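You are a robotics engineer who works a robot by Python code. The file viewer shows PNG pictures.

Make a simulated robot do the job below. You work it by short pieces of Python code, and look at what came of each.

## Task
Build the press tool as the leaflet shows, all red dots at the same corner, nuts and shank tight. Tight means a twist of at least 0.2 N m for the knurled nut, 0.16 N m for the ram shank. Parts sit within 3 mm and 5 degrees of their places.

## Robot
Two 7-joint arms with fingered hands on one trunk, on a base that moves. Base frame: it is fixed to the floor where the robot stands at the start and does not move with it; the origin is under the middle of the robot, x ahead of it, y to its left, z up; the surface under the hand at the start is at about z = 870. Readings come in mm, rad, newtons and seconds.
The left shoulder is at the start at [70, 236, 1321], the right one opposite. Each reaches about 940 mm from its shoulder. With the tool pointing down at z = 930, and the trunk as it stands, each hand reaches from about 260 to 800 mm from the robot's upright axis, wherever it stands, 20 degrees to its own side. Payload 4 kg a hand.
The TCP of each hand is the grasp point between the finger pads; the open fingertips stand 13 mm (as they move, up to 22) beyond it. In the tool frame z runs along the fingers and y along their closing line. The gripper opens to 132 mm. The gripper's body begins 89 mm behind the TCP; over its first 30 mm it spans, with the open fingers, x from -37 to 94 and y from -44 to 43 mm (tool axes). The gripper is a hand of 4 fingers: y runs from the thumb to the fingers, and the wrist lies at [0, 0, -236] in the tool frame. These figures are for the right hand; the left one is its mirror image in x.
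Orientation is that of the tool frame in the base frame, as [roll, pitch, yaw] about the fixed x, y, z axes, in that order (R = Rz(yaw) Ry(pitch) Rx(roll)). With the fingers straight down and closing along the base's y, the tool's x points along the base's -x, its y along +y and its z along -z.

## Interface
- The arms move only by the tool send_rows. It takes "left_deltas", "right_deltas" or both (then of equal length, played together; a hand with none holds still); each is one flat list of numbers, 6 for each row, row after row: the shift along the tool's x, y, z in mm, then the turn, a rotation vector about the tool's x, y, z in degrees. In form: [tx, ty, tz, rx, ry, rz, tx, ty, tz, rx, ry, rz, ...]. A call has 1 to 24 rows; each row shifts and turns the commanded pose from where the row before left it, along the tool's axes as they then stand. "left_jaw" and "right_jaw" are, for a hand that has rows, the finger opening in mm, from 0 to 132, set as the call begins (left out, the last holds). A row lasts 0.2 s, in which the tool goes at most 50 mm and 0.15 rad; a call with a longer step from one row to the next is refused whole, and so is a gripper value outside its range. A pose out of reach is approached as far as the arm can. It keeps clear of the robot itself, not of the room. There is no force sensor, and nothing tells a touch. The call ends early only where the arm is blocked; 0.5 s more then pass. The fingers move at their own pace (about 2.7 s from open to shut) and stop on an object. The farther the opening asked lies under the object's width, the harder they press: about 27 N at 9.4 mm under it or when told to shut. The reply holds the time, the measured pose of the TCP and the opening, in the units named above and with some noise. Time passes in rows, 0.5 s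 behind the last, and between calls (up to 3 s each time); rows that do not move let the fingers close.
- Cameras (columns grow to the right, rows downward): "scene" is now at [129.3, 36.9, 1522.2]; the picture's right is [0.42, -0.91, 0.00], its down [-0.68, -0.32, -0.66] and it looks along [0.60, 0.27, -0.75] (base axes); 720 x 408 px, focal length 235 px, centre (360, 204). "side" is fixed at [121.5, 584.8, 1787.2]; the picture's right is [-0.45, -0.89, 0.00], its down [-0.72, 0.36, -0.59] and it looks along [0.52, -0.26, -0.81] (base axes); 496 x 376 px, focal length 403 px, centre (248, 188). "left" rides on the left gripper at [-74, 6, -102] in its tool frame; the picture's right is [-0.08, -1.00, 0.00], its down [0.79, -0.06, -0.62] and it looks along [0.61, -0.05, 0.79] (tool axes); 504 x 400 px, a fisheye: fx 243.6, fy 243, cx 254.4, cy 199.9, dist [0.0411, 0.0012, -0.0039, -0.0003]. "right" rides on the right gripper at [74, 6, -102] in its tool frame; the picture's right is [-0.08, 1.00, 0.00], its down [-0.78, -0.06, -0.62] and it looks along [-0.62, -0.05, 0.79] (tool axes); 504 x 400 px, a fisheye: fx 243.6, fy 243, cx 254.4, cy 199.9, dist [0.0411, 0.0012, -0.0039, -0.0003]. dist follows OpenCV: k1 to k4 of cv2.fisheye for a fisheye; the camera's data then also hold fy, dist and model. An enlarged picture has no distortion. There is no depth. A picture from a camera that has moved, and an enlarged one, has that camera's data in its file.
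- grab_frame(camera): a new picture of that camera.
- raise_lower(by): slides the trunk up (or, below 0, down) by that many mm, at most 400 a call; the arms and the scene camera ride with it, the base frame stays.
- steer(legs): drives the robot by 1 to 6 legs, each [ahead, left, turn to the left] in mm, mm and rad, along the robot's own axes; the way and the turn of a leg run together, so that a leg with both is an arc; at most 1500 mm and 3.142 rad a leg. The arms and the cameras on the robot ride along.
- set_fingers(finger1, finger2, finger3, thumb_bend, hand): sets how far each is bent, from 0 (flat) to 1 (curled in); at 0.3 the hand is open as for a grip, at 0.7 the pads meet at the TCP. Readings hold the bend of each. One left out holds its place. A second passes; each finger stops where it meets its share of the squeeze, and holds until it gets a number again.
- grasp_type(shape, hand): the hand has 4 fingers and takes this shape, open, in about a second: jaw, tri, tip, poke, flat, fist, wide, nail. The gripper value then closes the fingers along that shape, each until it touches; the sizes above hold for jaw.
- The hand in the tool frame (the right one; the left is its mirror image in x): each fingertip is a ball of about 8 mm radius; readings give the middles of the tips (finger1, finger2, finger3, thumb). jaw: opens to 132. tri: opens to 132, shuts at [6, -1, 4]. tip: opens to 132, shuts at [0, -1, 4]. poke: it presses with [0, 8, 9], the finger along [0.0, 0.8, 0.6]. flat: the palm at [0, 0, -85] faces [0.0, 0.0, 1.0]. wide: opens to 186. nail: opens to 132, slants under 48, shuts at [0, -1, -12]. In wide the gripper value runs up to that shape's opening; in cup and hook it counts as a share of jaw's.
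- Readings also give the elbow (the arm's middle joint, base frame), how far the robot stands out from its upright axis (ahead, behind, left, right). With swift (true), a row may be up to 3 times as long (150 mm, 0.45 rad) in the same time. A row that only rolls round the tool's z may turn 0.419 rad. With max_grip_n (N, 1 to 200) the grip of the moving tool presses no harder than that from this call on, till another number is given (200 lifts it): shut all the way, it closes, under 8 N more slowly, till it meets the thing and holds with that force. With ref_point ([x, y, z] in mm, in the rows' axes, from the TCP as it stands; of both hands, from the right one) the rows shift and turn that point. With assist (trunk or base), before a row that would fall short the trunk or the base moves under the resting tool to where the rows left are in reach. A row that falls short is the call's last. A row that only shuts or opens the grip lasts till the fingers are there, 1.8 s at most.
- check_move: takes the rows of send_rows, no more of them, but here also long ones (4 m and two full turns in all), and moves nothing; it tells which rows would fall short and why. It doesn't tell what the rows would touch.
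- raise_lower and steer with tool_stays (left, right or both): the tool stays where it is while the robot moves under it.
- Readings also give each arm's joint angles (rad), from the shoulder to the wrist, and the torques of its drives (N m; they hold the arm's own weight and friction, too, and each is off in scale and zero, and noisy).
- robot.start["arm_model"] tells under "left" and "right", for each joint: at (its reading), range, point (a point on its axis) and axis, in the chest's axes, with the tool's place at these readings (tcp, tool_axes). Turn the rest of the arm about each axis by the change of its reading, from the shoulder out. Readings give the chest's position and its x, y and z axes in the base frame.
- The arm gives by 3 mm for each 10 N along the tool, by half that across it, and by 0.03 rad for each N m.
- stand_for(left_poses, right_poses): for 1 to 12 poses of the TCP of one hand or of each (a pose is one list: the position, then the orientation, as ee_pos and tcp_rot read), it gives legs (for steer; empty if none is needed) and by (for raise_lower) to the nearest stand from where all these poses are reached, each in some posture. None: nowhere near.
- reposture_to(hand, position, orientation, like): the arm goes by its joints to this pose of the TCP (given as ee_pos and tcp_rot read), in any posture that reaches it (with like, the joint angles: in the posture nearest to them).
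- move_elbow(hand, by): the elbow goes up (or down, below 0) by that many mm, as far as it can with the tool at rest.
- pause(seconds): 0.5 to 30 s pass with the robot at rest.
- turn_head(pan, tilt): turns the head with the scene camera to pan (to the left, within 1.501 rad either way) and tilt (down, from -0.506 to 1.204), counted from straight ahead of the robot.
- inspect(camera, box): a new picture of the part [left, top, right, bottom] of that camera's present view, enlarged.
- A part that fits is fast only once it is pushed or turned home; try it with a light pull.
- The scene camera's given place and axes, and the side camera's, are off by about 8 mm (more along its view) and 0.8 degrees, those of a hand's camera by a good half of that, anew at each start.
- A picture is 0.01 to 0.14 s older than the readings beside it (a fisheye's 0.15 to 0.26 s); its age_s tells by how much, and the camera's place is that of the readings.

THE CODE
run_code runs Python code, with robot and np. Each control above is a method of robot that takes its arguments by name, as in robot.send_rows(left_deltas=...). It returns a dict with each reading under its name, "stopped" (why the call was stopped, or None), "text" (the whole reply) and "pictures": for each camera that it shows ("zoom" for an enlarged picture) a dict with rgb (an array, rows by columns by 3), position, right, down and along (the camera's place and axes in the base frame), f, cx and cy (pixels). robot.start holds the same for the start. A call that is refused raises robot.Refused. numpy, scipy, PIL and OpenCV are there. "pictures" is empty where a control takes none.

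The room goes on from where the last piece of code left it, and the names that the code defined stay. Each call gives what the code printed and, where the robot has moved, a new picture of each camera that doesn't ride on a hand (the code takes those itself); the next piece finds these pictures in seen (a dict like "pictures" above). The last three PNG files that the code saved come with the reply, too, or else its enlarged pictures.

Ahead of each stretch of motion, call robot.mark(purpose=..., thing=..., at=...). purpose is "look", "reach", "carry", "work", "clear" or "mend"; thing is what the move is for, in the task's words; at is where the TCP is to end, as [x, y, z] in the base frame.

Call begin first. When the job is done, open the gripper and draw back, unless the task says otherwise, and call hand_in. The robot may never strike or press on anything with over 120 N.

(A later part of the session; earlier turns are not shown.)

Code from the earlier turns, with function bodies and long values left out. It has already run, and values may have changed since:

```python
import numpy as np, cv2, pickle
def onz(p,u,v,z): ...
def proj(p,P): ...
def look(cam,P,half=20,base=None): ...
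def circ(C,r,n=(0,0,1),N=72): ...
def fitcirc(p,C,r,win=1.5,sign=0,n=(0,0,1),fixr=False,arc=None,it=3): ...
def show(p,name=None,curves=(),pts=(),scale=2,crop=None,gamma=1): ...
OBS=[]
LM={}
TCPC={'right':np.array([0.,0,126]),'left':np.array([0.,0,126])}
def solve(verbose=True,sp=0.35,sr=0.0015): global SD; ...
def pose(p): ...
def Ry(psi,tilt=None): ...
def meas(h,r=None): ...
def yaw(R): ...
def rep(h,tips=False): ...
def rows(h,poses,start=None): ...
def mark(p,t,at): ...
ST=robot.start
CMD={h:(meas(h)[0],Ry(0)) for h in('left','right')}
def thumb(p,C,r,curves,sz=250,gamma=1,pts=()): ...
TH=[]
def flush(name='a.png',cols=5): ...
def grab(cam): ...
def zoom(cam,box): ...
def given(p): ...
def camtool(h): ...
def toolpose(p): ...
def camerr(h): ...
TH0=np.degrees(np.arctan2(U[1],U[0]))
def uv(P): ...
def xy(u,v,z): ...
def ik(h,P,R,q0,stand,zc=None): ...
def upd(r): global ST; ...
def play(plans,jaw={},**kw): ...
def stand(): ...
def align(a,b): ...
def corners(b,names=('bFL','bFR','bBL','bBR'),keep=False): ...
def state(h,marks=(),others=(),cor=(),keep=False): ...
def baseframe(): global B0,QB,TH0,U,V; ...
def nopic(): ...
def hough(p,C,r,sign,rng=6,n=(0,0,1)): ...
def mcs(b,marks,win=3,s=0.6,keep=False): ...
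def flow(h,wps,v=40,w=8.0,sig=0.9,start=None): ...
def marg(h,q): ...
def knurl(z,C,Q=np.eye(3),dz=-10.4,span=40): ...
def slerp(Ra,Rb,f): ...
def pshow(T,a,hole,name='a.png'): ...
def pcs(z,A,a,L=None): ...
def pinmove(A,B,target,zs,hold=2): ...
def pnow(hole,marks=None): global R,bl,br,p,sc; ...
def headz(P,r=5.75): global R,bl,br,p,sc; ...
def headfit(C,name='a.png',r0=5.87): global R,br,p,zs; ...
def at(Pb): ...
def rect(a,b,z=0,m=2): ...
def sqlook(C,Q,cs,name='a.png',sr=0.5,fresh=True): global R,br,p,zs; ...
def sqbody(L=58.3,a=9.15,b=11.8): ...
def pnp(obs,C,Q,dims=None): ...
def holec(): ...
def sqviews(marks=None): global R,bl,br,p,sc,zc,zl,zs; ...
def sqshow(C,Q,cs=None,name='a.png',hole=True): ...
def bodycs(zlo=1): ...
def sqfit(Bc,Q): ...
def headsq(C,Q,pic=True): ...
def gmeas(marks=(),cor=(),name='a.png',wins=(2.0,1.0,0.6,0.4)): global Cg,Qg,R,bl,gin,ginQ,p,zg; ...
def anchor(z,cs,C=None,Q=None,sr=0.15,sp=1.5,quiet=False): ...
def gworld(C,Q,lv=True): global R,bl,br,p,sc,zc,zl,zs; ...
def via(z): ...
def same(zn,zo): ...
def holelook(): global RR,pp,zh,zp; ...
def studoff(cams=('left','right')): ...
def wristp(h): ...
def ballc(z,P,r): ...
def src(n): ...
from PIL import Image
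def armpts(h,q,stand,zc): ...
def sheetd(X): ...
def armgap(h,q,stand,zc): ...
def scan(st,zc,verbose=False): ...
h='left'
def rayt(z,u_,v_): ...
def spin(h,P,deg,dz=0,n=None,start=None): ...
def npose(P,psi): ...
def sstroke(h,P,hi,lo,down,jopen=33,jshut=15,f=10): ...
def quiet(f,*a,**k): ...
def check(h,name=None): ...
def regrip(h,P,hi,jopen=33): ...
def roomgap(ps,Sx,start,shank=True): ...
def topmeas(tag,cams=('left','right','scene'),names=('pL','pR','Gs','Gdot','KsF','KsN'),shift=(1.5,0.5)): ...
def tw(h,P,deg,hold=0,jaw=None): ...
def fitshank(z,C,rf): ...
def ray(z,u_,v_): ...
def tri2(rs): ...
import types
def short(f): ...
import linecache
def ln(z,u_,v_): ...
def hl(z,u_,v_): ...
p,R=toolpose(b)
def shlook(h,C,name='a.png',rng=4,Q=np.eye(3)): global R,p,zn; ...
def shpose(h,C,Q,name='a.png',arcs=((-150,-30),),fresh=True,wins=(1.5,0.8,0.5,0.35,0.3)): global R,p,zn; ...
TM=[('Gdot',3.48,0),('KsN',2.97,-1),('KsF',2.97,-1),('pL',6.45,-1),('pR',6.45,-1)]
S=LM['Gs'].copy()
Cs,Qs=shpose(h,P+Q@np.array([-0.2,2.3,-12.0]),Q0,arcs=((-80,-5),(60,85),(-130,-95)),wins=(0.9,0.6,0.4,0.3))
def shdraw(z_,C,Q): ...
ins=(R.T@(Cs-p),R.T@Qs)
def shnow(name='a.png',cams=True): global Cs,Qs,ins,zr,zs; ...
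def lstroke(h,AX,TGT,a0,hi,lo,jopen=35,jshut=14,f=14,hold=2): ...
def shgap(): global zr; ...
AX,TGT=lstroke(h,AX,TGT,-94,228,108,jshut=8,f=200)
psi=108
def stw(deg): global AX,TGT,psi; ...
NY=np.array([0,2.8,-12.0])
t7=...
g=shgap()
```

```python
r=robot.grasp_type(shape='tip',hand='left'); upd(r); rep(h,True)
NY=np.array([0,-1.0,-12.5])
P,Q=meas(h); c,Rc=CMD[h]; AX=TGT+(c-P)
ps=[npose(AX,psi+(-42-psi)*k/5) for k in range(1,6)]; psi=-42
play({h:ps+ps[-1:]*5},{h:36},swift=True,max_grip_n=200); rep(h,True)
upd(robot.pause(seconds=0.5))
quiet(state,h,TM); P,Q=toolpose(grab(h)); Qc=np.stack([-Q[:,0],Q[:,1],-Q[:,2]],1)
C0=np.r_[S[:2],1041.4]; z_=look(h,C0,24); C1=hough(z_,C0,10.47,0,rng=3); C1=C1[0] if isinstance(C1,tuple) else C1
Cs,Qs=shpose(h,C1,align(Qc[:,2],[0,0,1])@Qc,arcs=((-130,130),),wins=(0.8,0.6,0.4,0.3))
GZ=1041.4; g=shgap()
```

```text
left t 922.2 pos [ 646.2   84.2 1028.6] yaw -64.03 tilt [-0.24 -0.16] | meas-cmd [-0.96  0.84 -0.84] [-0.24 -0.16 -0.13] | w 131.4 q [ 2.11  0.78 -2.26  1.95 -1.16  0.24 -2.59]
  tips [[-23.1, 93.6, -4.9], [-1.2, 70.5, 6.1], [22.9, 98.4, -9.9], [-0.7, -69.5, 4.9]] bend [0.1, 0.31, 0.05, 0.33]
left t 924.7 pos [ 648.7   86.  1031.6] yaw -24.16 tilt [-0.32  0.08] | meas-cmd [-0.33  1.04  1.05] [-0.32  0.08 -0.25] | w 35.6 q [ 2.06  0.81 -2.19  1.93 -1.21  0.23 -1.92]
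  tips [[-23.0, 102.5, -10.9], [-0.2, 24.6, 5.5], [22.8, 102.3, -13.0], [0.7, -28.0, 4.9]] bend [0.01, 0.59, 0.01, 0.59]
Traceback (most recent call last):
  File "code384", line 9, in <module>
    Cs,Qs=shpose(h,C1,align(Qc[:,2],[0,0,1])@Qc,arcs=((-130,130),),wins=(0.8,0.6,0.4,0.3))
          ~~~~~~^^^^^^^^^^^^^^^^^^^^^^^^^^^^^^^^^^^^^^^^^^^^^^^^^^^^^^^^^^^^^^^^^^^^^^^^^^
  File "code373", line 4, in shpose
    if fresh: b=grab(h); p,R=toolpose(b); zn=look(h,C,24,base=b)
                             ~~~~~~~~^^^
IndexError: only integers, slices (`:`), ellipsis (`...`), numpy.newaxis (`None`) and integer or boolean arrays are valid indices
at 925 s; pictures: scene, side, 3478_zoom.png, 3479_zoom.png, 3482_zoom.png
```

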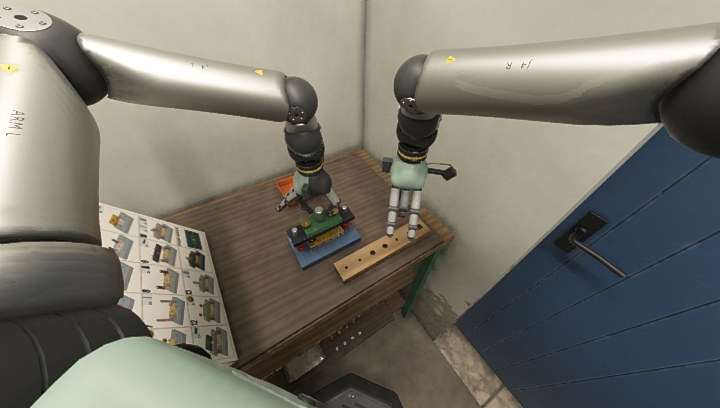

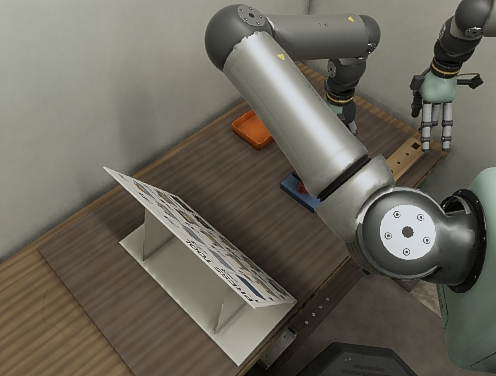

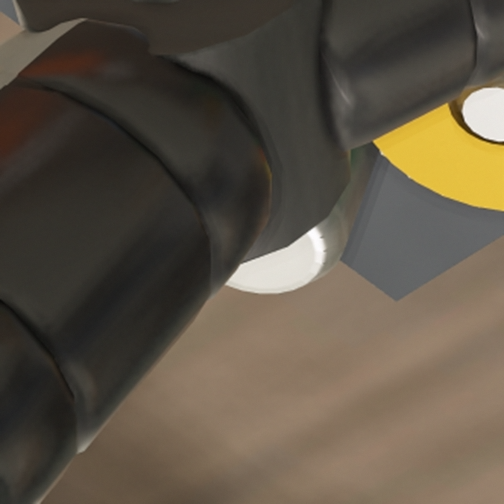

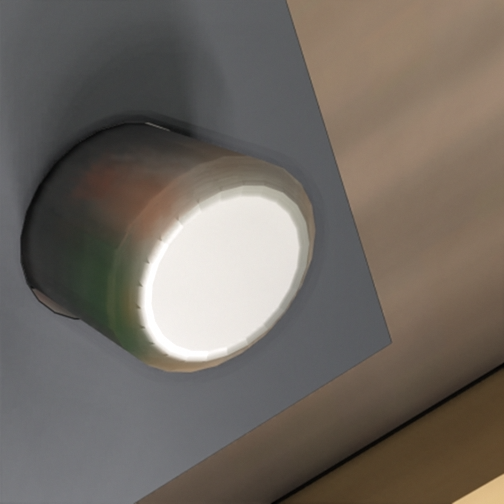

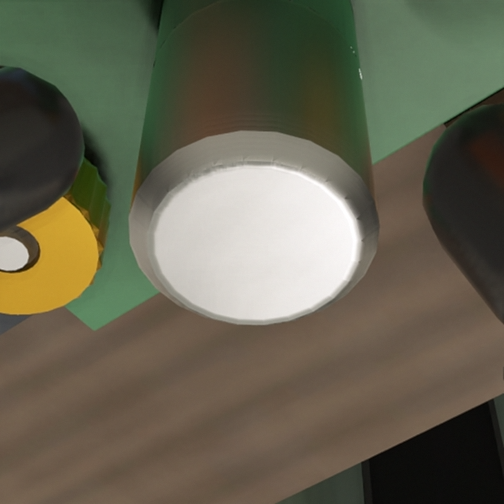

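```python
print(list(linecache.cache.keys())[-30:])
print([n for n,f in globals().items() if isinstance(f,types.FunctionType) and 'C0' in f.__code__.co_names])
print(short(camtool)); print(short(given)); print(short(camerr)[:600]); print(TCPC)
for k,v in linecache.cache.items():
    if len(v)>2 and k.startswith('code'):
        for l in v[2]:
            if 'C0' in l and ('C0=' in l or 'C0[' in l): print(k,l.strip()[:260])
nopic()
```

```text
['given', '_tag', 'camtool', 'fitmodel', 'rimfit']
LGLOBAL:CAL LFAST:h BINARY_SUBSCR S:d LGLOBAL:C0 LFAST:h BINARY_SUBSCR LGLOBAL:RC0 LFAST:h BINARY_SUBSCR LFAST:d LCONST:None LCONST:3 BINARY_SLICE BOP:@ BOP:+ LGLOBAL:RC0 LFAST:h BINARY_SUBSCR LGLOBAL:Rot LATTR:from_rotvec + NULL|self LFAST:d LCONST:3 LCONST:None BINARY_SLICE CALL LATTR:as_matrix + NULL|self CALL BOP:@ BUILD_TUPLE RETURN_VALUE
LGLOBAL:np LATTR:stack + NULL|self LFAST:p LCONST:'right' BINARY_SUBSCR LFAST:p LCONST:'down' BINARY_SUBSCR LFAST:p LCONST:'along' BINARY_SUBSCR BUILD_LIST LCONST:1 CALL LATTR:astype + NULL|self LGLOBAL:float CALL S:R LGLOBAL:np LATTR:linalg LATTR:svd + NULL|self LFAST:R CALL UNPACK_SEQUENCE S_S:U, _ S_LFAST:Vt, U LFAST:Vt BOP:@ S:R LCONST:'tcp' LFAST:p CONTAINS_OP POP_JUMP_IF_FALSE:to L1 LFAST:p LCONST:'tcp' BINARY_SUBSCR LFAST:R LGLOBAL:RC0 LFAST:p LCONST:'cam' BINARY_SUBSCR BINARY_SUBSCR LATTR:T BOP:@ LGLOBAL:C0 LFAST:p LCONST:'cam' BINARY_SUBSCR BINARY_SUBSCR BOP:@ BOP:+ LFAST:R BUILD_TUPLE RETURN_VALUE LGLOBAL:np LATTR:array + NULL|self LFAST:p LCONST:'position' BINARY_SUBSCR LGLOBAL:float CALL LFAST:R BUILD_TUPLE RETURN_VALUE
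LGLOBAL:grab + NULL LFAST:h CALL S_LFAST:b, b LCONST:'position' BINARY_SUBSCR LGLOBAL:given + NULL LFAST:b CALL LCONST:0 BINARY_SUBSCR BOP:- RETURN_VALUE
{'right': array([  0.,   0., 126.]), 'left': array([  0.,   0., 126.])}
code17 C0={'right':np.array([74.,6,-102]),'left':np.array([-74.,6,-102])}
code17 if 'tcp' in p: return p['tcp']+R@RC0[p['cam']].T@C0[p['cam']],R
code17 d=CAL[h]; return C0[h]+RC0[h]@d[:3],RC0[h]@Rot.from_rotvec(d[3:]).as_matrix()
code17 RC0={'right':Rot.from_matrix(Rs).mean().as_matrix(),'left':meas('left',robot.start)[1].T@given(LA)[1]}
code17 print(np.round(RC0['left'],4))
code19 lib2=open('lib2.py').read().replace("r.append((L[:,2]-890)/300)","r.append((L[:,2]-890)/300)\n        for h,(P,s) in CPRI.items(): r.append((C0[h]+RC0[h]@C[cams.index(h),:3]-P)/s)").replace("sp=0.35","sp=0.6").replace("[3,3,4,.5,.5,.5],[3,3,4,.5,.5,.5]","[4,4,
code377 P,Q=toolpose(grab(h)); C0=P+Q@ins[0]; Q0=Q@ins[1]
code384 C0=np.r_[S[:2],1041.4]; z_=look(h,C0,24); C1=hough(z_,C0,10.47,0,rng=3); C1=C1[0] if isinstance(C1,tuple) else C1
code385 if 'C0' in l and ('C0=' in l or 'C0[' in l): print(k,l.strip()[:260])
at 925 s; pictures: n.png
```

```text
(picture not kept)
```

```python
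C0={'right':np.array([74.,6,-102]),'left':np.array([-74.,6,-102])}
def shtop(name='a.png',guess=None):
    global Cs,Qs,ins
    P,Q=toolpose(grab(h)); Qc=np.stack([-Q[:,0],Q[:,1],-Q[:,2]],1)
    Cg=np.r_[S[:2],1041.4] if guess is None else P+Q@guess
    z_=look(h,Cg,24); C1=hough(z_,Cg,10.47,0,rng=4); C1=C1[0] if isinstance(C1,tuple) else C1
    Cs,Qs=shpose(h,C1,align(Qc[:,2],[0,0,1])@Qc,name,arcs=((-70,70),),wins=(0.8,0.6,0.4,0.3)); ins=(R.T@(Cs-p),R.T@Qs)
shtop()
GZ=1041.4; g=shgap()
```

```text
model inl 0.96 n 79 sd [0.3  0.14 0.43] [1.16 1.02 7.35]
top uv [  18.59  -14.55 1069.71] in tool [-22.61   0.34 -38.64] axis in tool [ 2.32 -0.03] axis uv [-1.59  1.82]
gap under the shank -0.14
at 925 s; pictures: a.png, b.png
```

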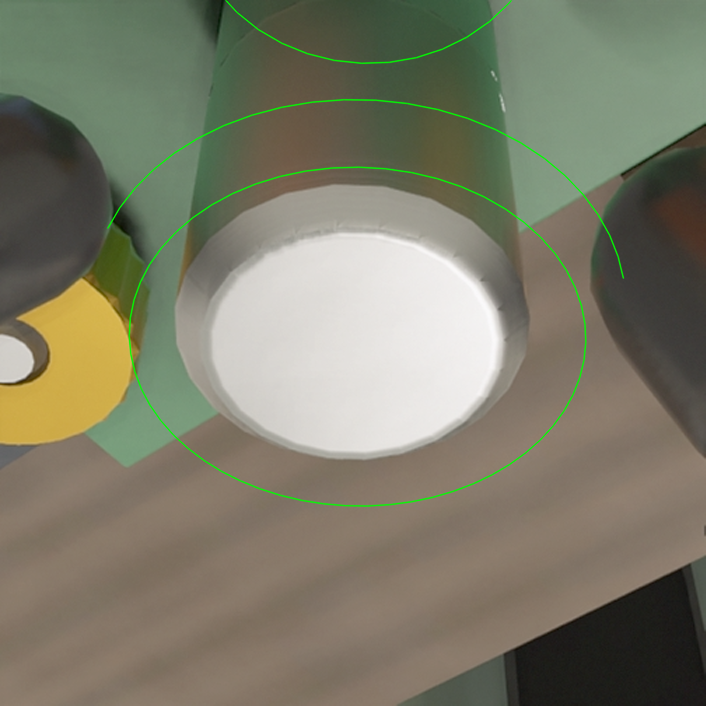

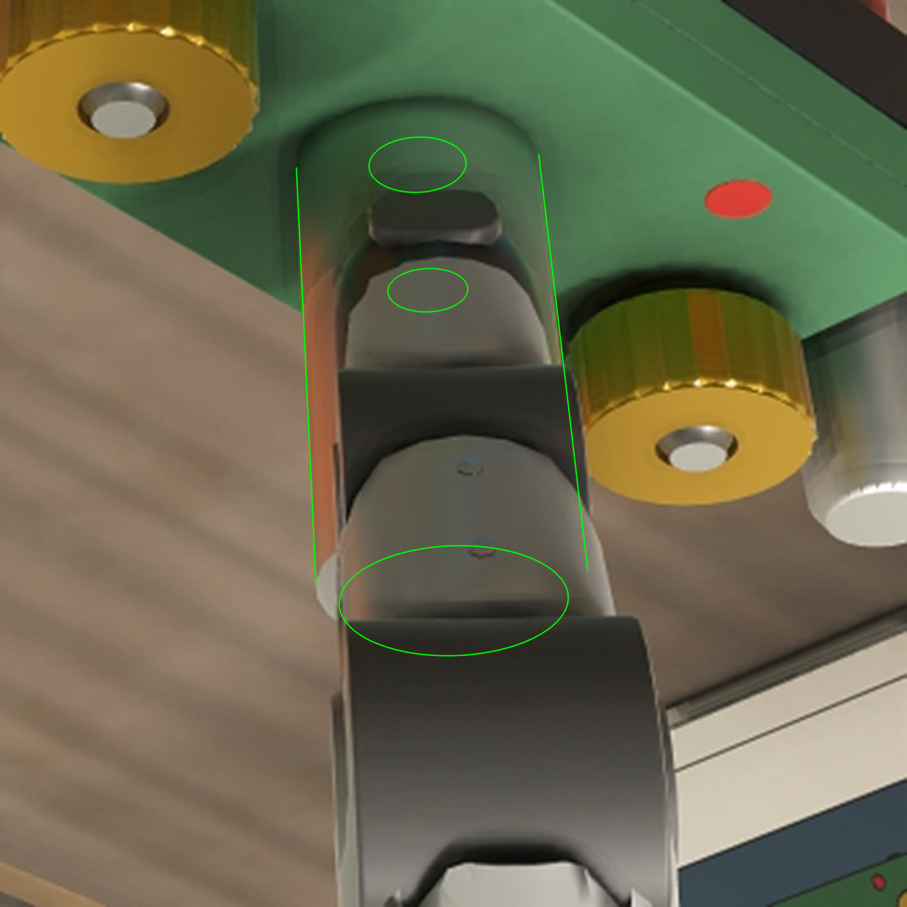

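```python
Cg=np.r_[S[:2],1041.4]; b=grab(h); p,R=toolpose(b); z_=look(h,Cg,24,base=b)
print('tool',np.round(uv(p),1),'cam',np.round(uv(pose(z_)[0]),1),np.round(uv(pose(b)[0]),1))
C1=hough(z_,Cg,10.47,0,rng=4); print(C1)
C1=C1[0] if isinstance(C1,tuple) else C1
C2,r2,e_,inl=fitcirc(z_,C1,10.47,win=0.6); print(np.round(uv(C2),2),r2,inl,'in tool',np.round(R.T@(C2-p),2))
show(z_,'a.png',scale=1.4,gamma=0.7,curves=[circ(C2,r2),circ(C2-[0,0,2],12.5),circ(Cg,10.47)])
```

```text
tool [   1.5    0.1 1031. ] cam [  55.   -43.4 1125. ] [  55.   -43.4 1125. ]
[ 647.39   84.9  1041.4 ]
[   0.06    0.16 1041.4 ] 10.134281360205135 0.8777777777777778 in tool [  1.05  -0.99 -10.36]
at 925 s; pictures: a.png
```

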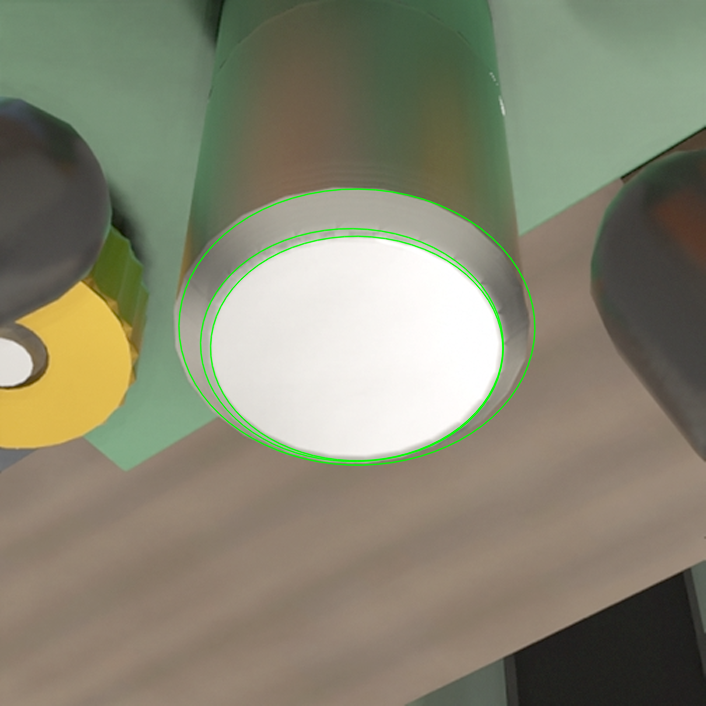

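```python
c,Rc=CMD[h]; AX=c+Rc@np.array([0.8,-0.8,-10.4]); NY=np.array([0.4,-1.0,-12.5])
P,Q=meas(h); TGT=P+Q@np.array([0.8,-0.8,-10.4])
play({h:[npose(AX,psi)]*7},{h:0},max_grip_n=200); rep(h,True); print('tq7',ST[h+'_joint torques'][6],'yaw err %.2f'%((yaw(meas(h)[1])-yaw(CMD[h][1])+180)%360-180))
TH.clear()
def shin():
    global p,R
    b=grab(h); p,R=toolpose(b); Cg=p+R@NY; z_=look(h,Cg,24,base=b); Cg=onz(z_,*proj(z_,Cg).ravel(),1041.4)
    C1=hough(z_,Cg,10.3,0,rng=5); C2,r2,e_,inl=fitcirc(z_,C1,10.3,win=0.6); x_=R.T@(C2-p); print('   in tool',np.round(x_,1),round(r2,2),round(inl,2)); TH.append(thumb(z_,C2,20,[circ(C2,r2)],sz=300,gamma=0.7)); return x_
x_=shin()
t7=stw(17); x_=shin()
if t7>-0.32 and abs(x_[0])<2.5: t7=stw(14); x_=shin()
flush('a.png')
```

```text
left t 927.6 pos [ 647.5   86.  1026.3] yaw -24.10 tilt [-0.14  0.19] | meas-cmd [-1.25  0.7  -2.15] [-0.14  0.19 -0.2 ] | w 20.3 q [ 2.06  0.81 -2.19  1.93 -1.21  0.22 -1.91]
  tips [[-23.7, 78.2, 4.0], [-0.3, 16.0, 4.7], [22.9, 78.8, 2.2], [-0.3, -19.9, 3.5]] bend [0.26, 0.65, 0.25, 0.63]
tq7 0.01 yaw err -0.20
   in tool [ -0.6  -1.5 -15.1] 9.99 0.89
psi -59 tq7 -0.2 yaw err 0.13 axis off [ 1.8  1.2 -2.1] tips [-0.3, 16.0, 4.7] [-0.3, -19.9, 3.5]
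   in tool [  1.   -1.3 -14.1] 10.05 0.87
psi -73 tq7 -0.26 yaw err 0.32 axis off [ 0.9  0.7 -0.7] tips [-0.3, 16.0, 4.7] [-0.7, -18.6, 3.5]
   in tool [  1.3  -0.9 -12.7] 10.57 0.79
at 929 s; pictures: scene, side, a.png
```

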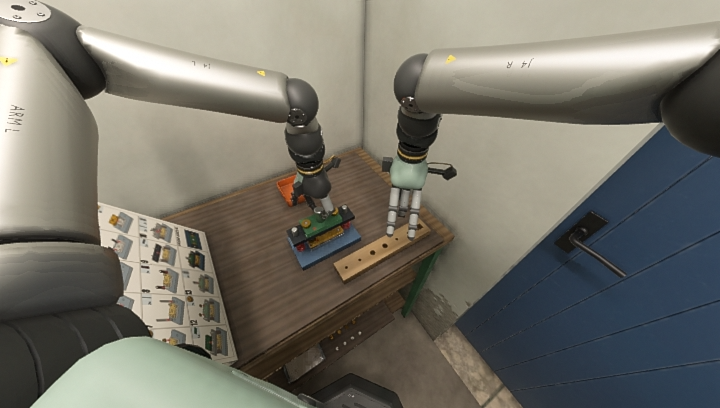

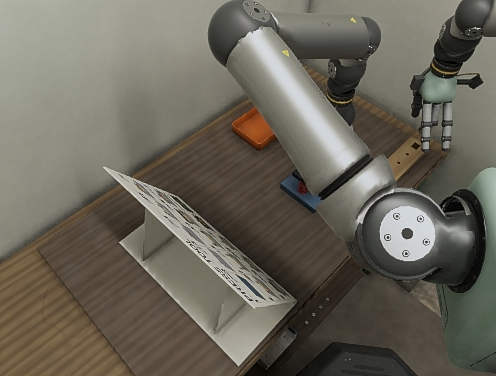

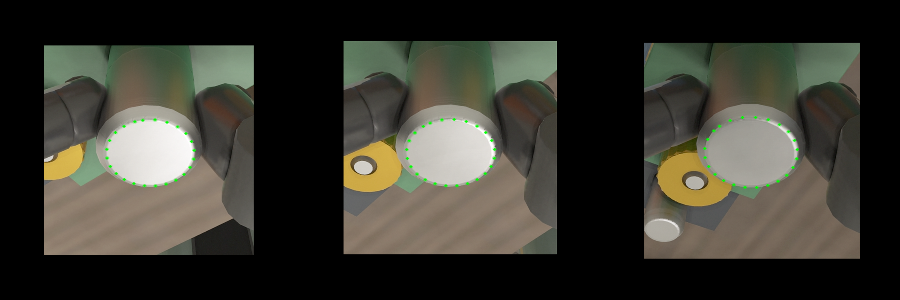

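```python
t7=stw(16); x_=shin(); rep(h,True); flush('a.png')
```

```text
psi -89 tq7 -0.34 yaw err 0.34 axis off [-3.3 -0.1 -0.1] tips [-0.3, 16.0, 4.7] [-0.7, -18.6, 3.5]
   in tool [ -0.7  -0.8 -12.2] 10.62 0.88
left t 929.4 pos [ 647.7   88.8 1029.2] yaw -70.56 tilt [0.24 0.36] | meas-cmd [-1.35  4.3   0.94] [0.24 0.36 0.34] | w 20.0 q [ 2.11  0.77 -2.27  1.94 -1.16  0.25 -2.71]
  tips [[-23.7, 78.2, 4.0], [-0.3, 16.0, 4.7], [23.1, 78.3, 4.4], [-0.7, -18.6, 3.5]] bend [0.26, 0.65, 0.26, 0.63]
at 929 s; pictures: scene, side, a.png
```

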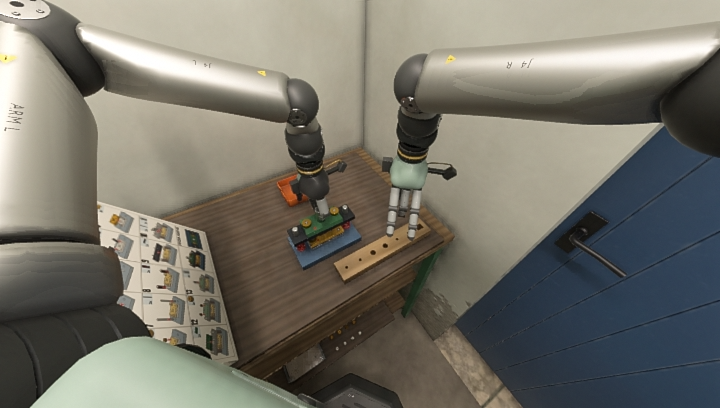

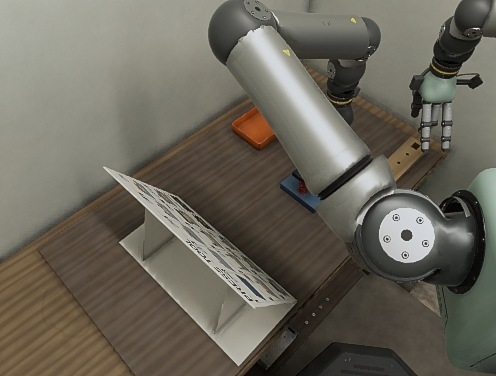

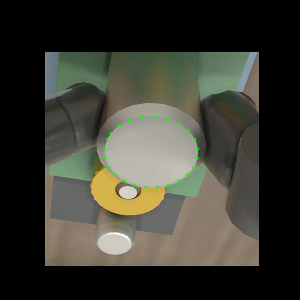

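```python
c,Rc=CMD[h]
mark('clear','ram shank',c+[0,0,62])
play({h:[(c,Rc)]*3+[(c+[0,0,z_],Rc) for z_ in (8,28,50,62)]},{h:60}); print(ST['stopped']); upd(robot.pause(seconds=0.5)); rep(h,True)
def topmeas(tag,cams=('left','right','scene'),names=('pL','pR','Gdot','KsF','KsN'),shift=(0.8,0.3)):
    RS={'pL':(6.45,-1),'pR':(6.45,-1),'Gs':(3.97,-1),'Gdot':(3.48,0),'KsF':(2.97,-1),'KsN':(2.97,-1)}
    for n in names: LM[n+tag]=LM[n]+QB@np.array([shift[0],shift[1],0.])
    mk=[(n+tag,)+RS[n] for n in names]
    for cam in cams:
        b=grab(cam); mcs(b,mk+[('Ydot',3.48,0)],win=4); corners(b,('bFL','bFR','bBL','bBR','rFL','rBL'))
    for n in names:
        if len([o for o in OBS if o['n']==n+tag])<2: OBS[:]=[o for o in OBS if o['n']!=n+tag]; LM.pop(n+tag)
    solve(verbose=False)
    for n in names:
        if n+tag in LM: print(n,np.round(uv(LM[n+tag]),2),'moved',np.round(QB.T@(LM[n+tag]-LM[n]),2),[o['cam'] for o in OBS if o['n']==n+tag])
topmeas('3')
K=['bFL','bFR','bBR','bBL','rFL','rBL','pL','pR','Gdot','Ydot','KsF','KsN']
show(look('scene',xy(-20,0,960),120),'a.png',scale=1.8,pts=[LM[k] for k in K])
show(look('right',xy(0,-10,965),105),'b.png',scale=2,pts=[LM[k] for k in K])
show(grab('left'),'c.png',scale=2,pts=[LM[k] for k in K])
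```

```text
None
left t 933.5 pos [ 648.9   83.8 1091.3] yaw -70.91 tilt [0.01 0.16] | meas-cmd [-0.15 -0.7   1.04] [ 0.01  0.16 -0.01] | w 59.9 q [ 2.24  0.77 -2.24  1.94 -1.25  0.37 -2.72]
  tips [[-23.1, 101.3, -9.8], [0.0, 38.5, 4.7], [22.7, 102.8, -12.6], [-0.4, -38.5, 3.1]] bend [0.02, 0.52, 0.0, 0.52]
left pL3(1.3,-0.8) pR3(0.3,-1.5) Gdot3(0.9,-1.0) KsF3(1.1,-0.9) KsN3(0.3,-1.5) ~Ydot(4.0,2.5)
left bFL(1.6,-0.6) bFR(1.5,-0.8) bBL(1.5,-0.6) rFL(1.5,-1.0) rBL(1.4,-0.8)
right pL3(1.0,-2.0) pR3(-0.5,-1.9) Gdot3(0.4,-1.8) KsF3(0.7,-1.9) KsN3(-0.5,-2.1) Ydot(1.3,-0.8)
right bFL(1.5,-0.8) bFR(0.8,-0.6) ~bBL(-0.2,-0.7) ~bBR(-1.4,5.5) ~rFL(-0.5,-0.9) ~rBL(1.6,-1.7)
scene pL3(-0.4,0.8) pR3(-1.7,0.1) Gdot3(-1.0,0.8) KsF3(-0.7,0.6) KsN3(-1.6,0.2) Ydot(-0.1,1.0)
scene ~bFL(-0.5,1.4) ~bFR(-0.6,0.9) ~bBL(-0.0,1.0) ~bBR(-1.9,-4.7) rFL(-0.5,0.9) ~rBL(-0.5,1.2)
pL [   0.69   78.2  1005.1 ] moved [ 0.67  0.24 -0.26] ['left', 'right', 'scene']
pR [  -0.39  -78.19 1005.23] moved [-0.54 -0.13 -0.25] ['left', 'right', 'scene']
Gdot [-19.22  28.58 996.24] moved [ 0.22  0.25 -0.41] ['left', 'right', 'scene']
KsF [   0.6    43.2  1011.22] moved [ 0.47  0.2  -0.27] ['left', 'right', 'scene']
KsN [  -0.18  -42.98 1011.17] moved [-0.51 -0.07 -0.33] ['left', 'right', 'scene']
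at 934 s; pictures: scene, side, a.png, b.png, c.png
```

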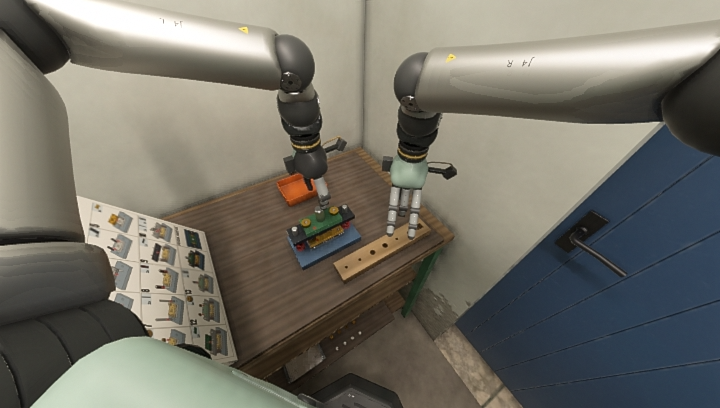

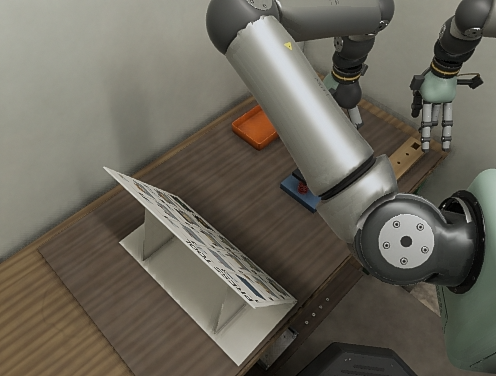

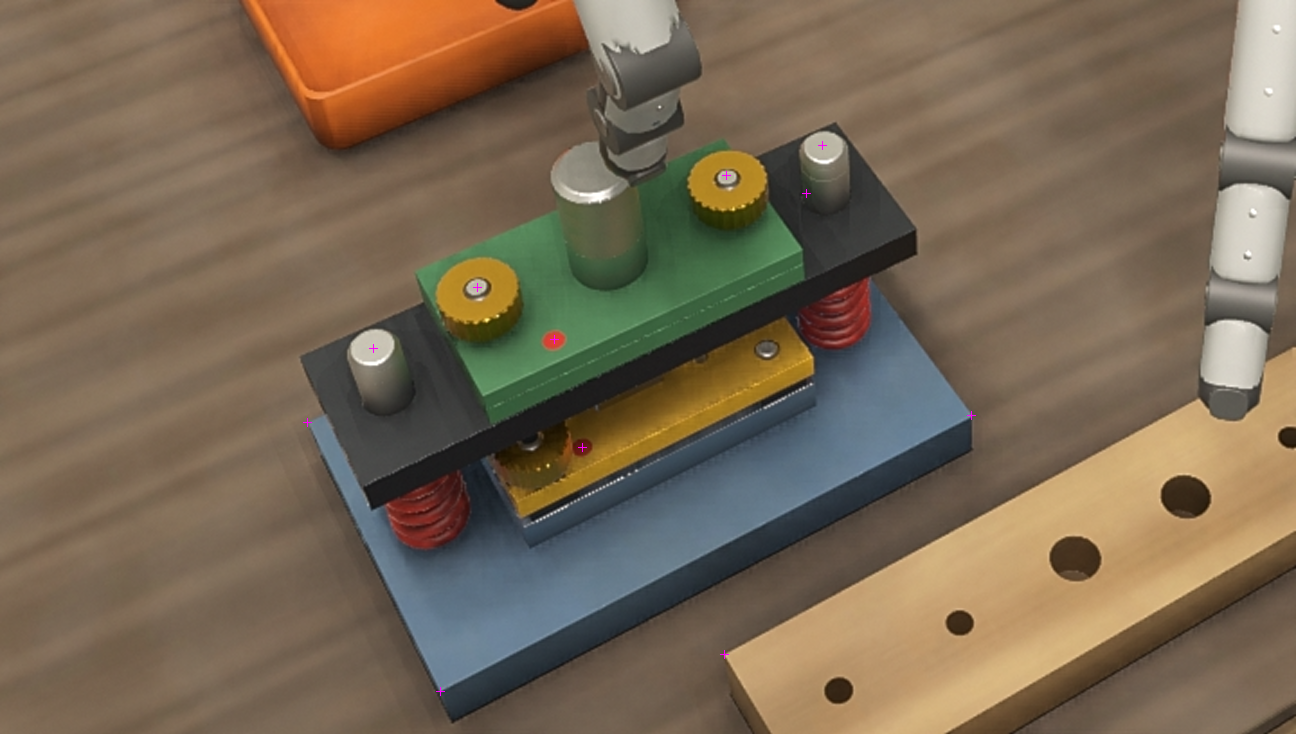

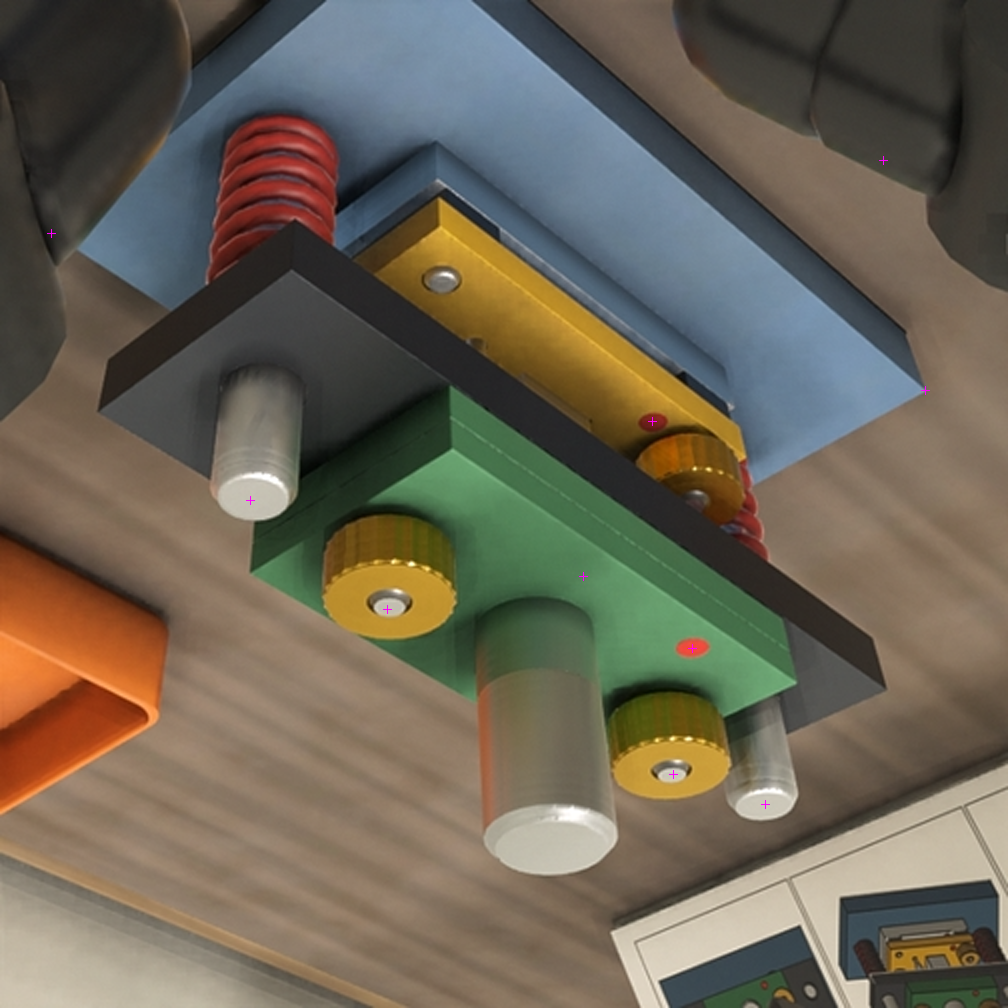

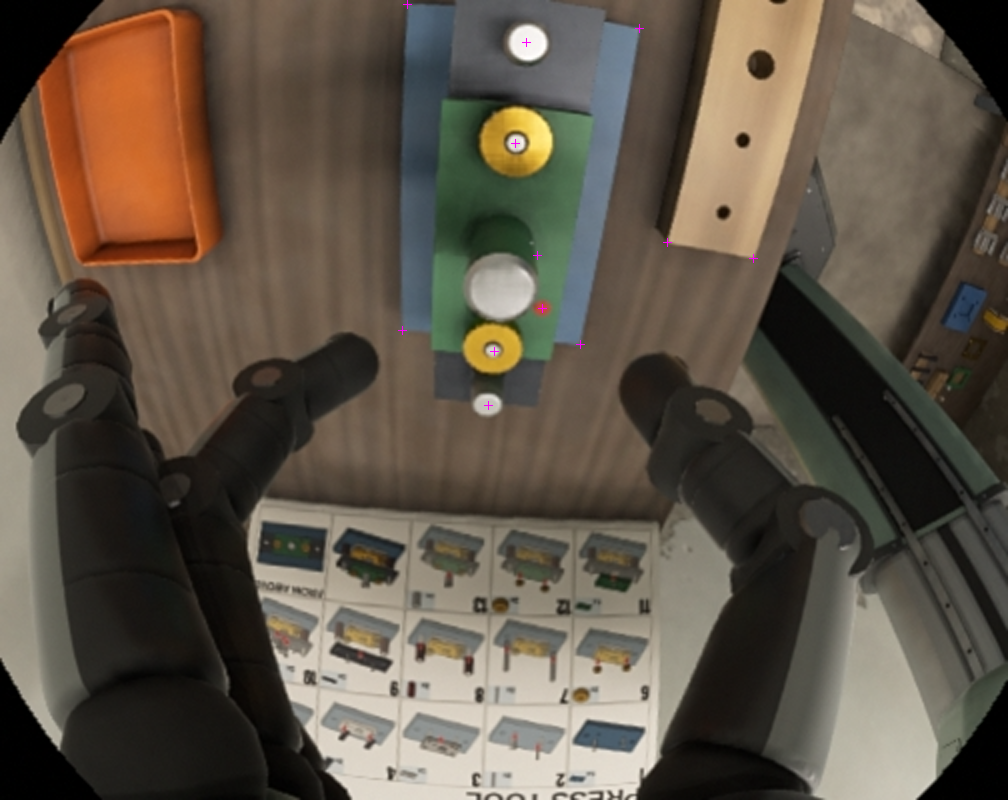

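```python
z1=zoom('left',[122,246,222,316]); im=Image.fromarray(z1['rgb']).rotate(180); im.resize((im.width*2,im.height*2),Image.BICUBIC).save('a.png')
z2=zoom('left',[195,0,305,215]); im=Image.fromarray(z2['rgb']).rotate(90,expand=True); im.resize((im.width*2,im.height*2),Image.BICUBIC).save('b.png')
sd=grab('side'); show(sd,'c.png',scale=2,pts=[xy(-191,462,1151),xy(228,472,1151),xy(229,510,886),xy(195,45,920),xy(307,45,920),xy(307,-108,920),xy(195,-108,920)])
for nm in ('KsF3','KsN3'):
    Cg=LM[nm]-[0,0,1.2]; z_=look('left',Cg,24); C1=hough(z_,Cg,4.39,0,rng=2); C1,r1,e_,i_=fitcirc(z_,C1,4.39,win=0.6); print(nm,knurl(z_,C1))
```

```text
KsF3 (np.float64(6.926832049190824), np.float64(0.25676030802281075), 23)
KsN3 (np.float64(0.7822884143421082), np.float64(0.10752732397811032), 21)
at 934 s; pictures: a.png, b.png, c.png
```

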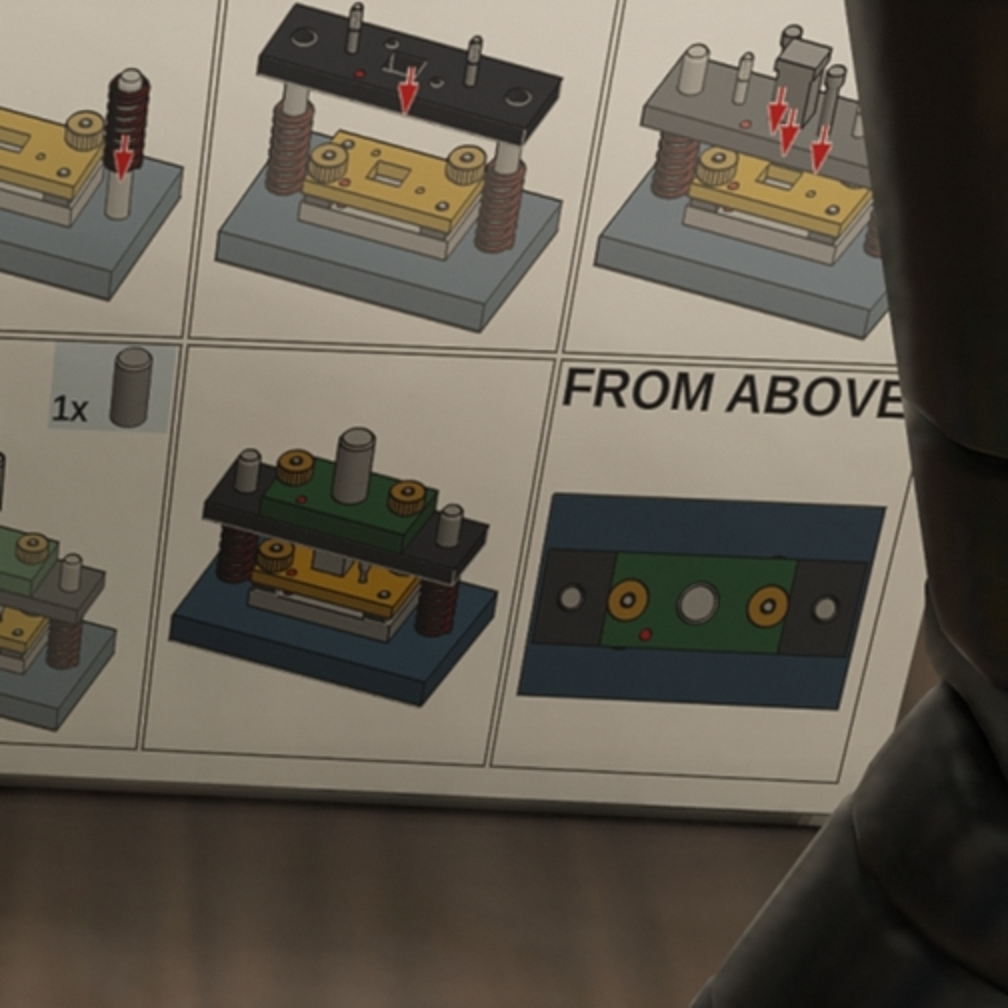

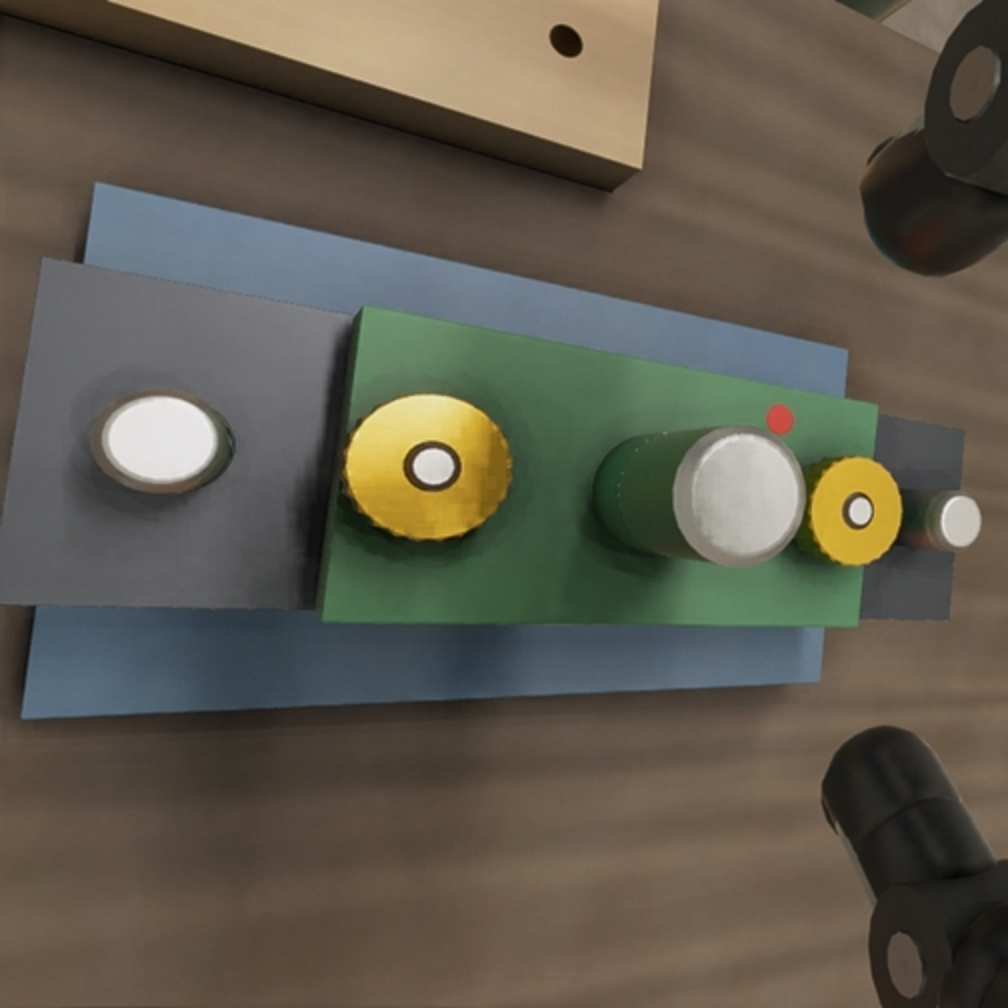

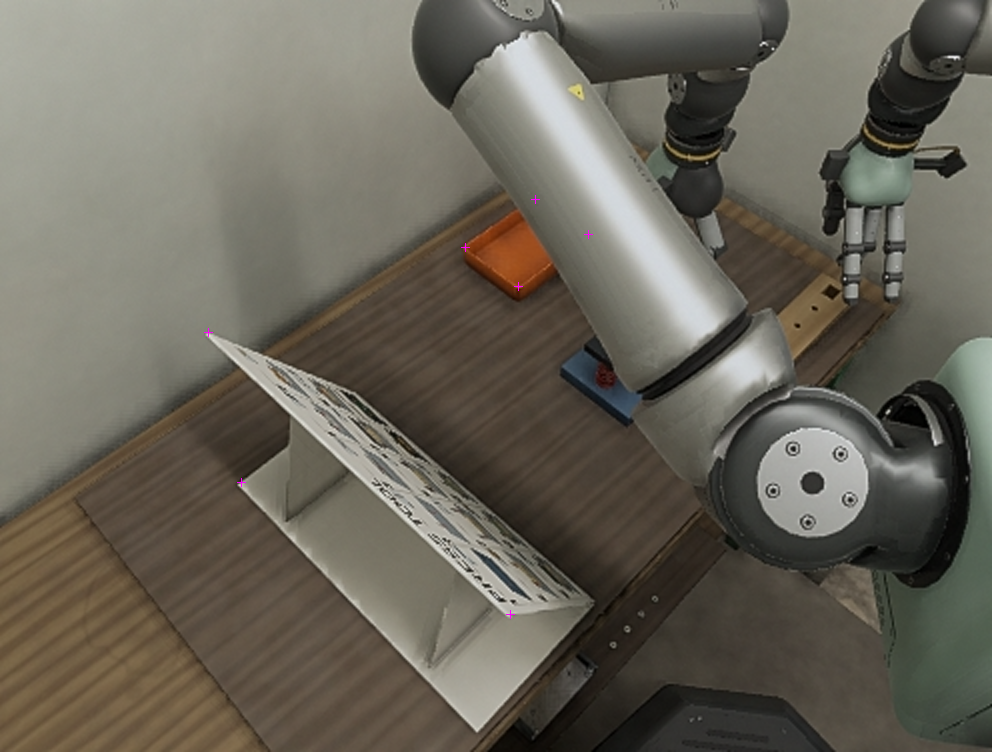

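```python
for tgt,ps_ in [((-125,75,1120),-55),((-110,60,1120),-55),((-90,40,1130),-60)]:
    ps=flow(h,[(xy(*tgt),Ry(TH0+ps_))],v=36,w=7)
    qq=np.array(ST[h+'_joint angles']); o_=[]
    for P,Q in ps: qq,e=ik(h,P,Q,qq,stand(),ST['chest position'][2]); o_.append((e,marg(h,qq).min(),armgap(h,qq,stand(),ST['chest position'][2]).min()))
    o_=np.array(o_); rr=rows(h,ps); rr=rr[0] if isinstance(rr,tuple) else rr
    tx=robot.check_move(left_deltas=[float(x) for x in np.ravel(rr)])['text']; print(tgt,o_[:,0].max().round(1),o_[:,1].min().round(2),o_[:,2].min(),tx[:60])
    if tx.startswith('every row is in reach') and o_[:,1].min()>0.05 and o_[:,2].min()>60:
        mark('clear','press tool',xy(*tgt)); play({h:ps},{h:100}); print(ST['stopped']); rep(h); rep('right'); break
show(look('scene',xy(-10,0,960),115),'a.png',scale=1.8)
show(look('right',xy(0,-10,965),105),'b.png',scale=1.8)
show(look('left',xy(0,0,965),110),'c.png',scale=1.8)
```

```text
(-125, 75, 1120) 0.0 0.08 189.0 every row is in reach
left fingertips at the last pose, as n
None
left t 935.4 pos [ 505.7  117.5 1118.2] yaw -37.22 tilt [-0.12 -0.41] | meas-cmd [ 0.4   0.53 -1.8 ] [-0.12 -0.41 -0.32] | w 96.5 q [ 2.36  0.87 -2.06  2.46 -1.28  0.41 -1.68]
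right t 935.4 pos [ 574.7 -119.9 1086. ] yaw 67.18 tilt [-0.1  -0.24] | meas-cmd [ 0.6 -0.5 -0.9] [0. 0. 0.] | w 36.3 q [ 2.04 -0.09 -2.06  1.34 -1.16  0.57 -0.32]
at 935 s; pictures: scene, side, a.png, b.png, c.png
```

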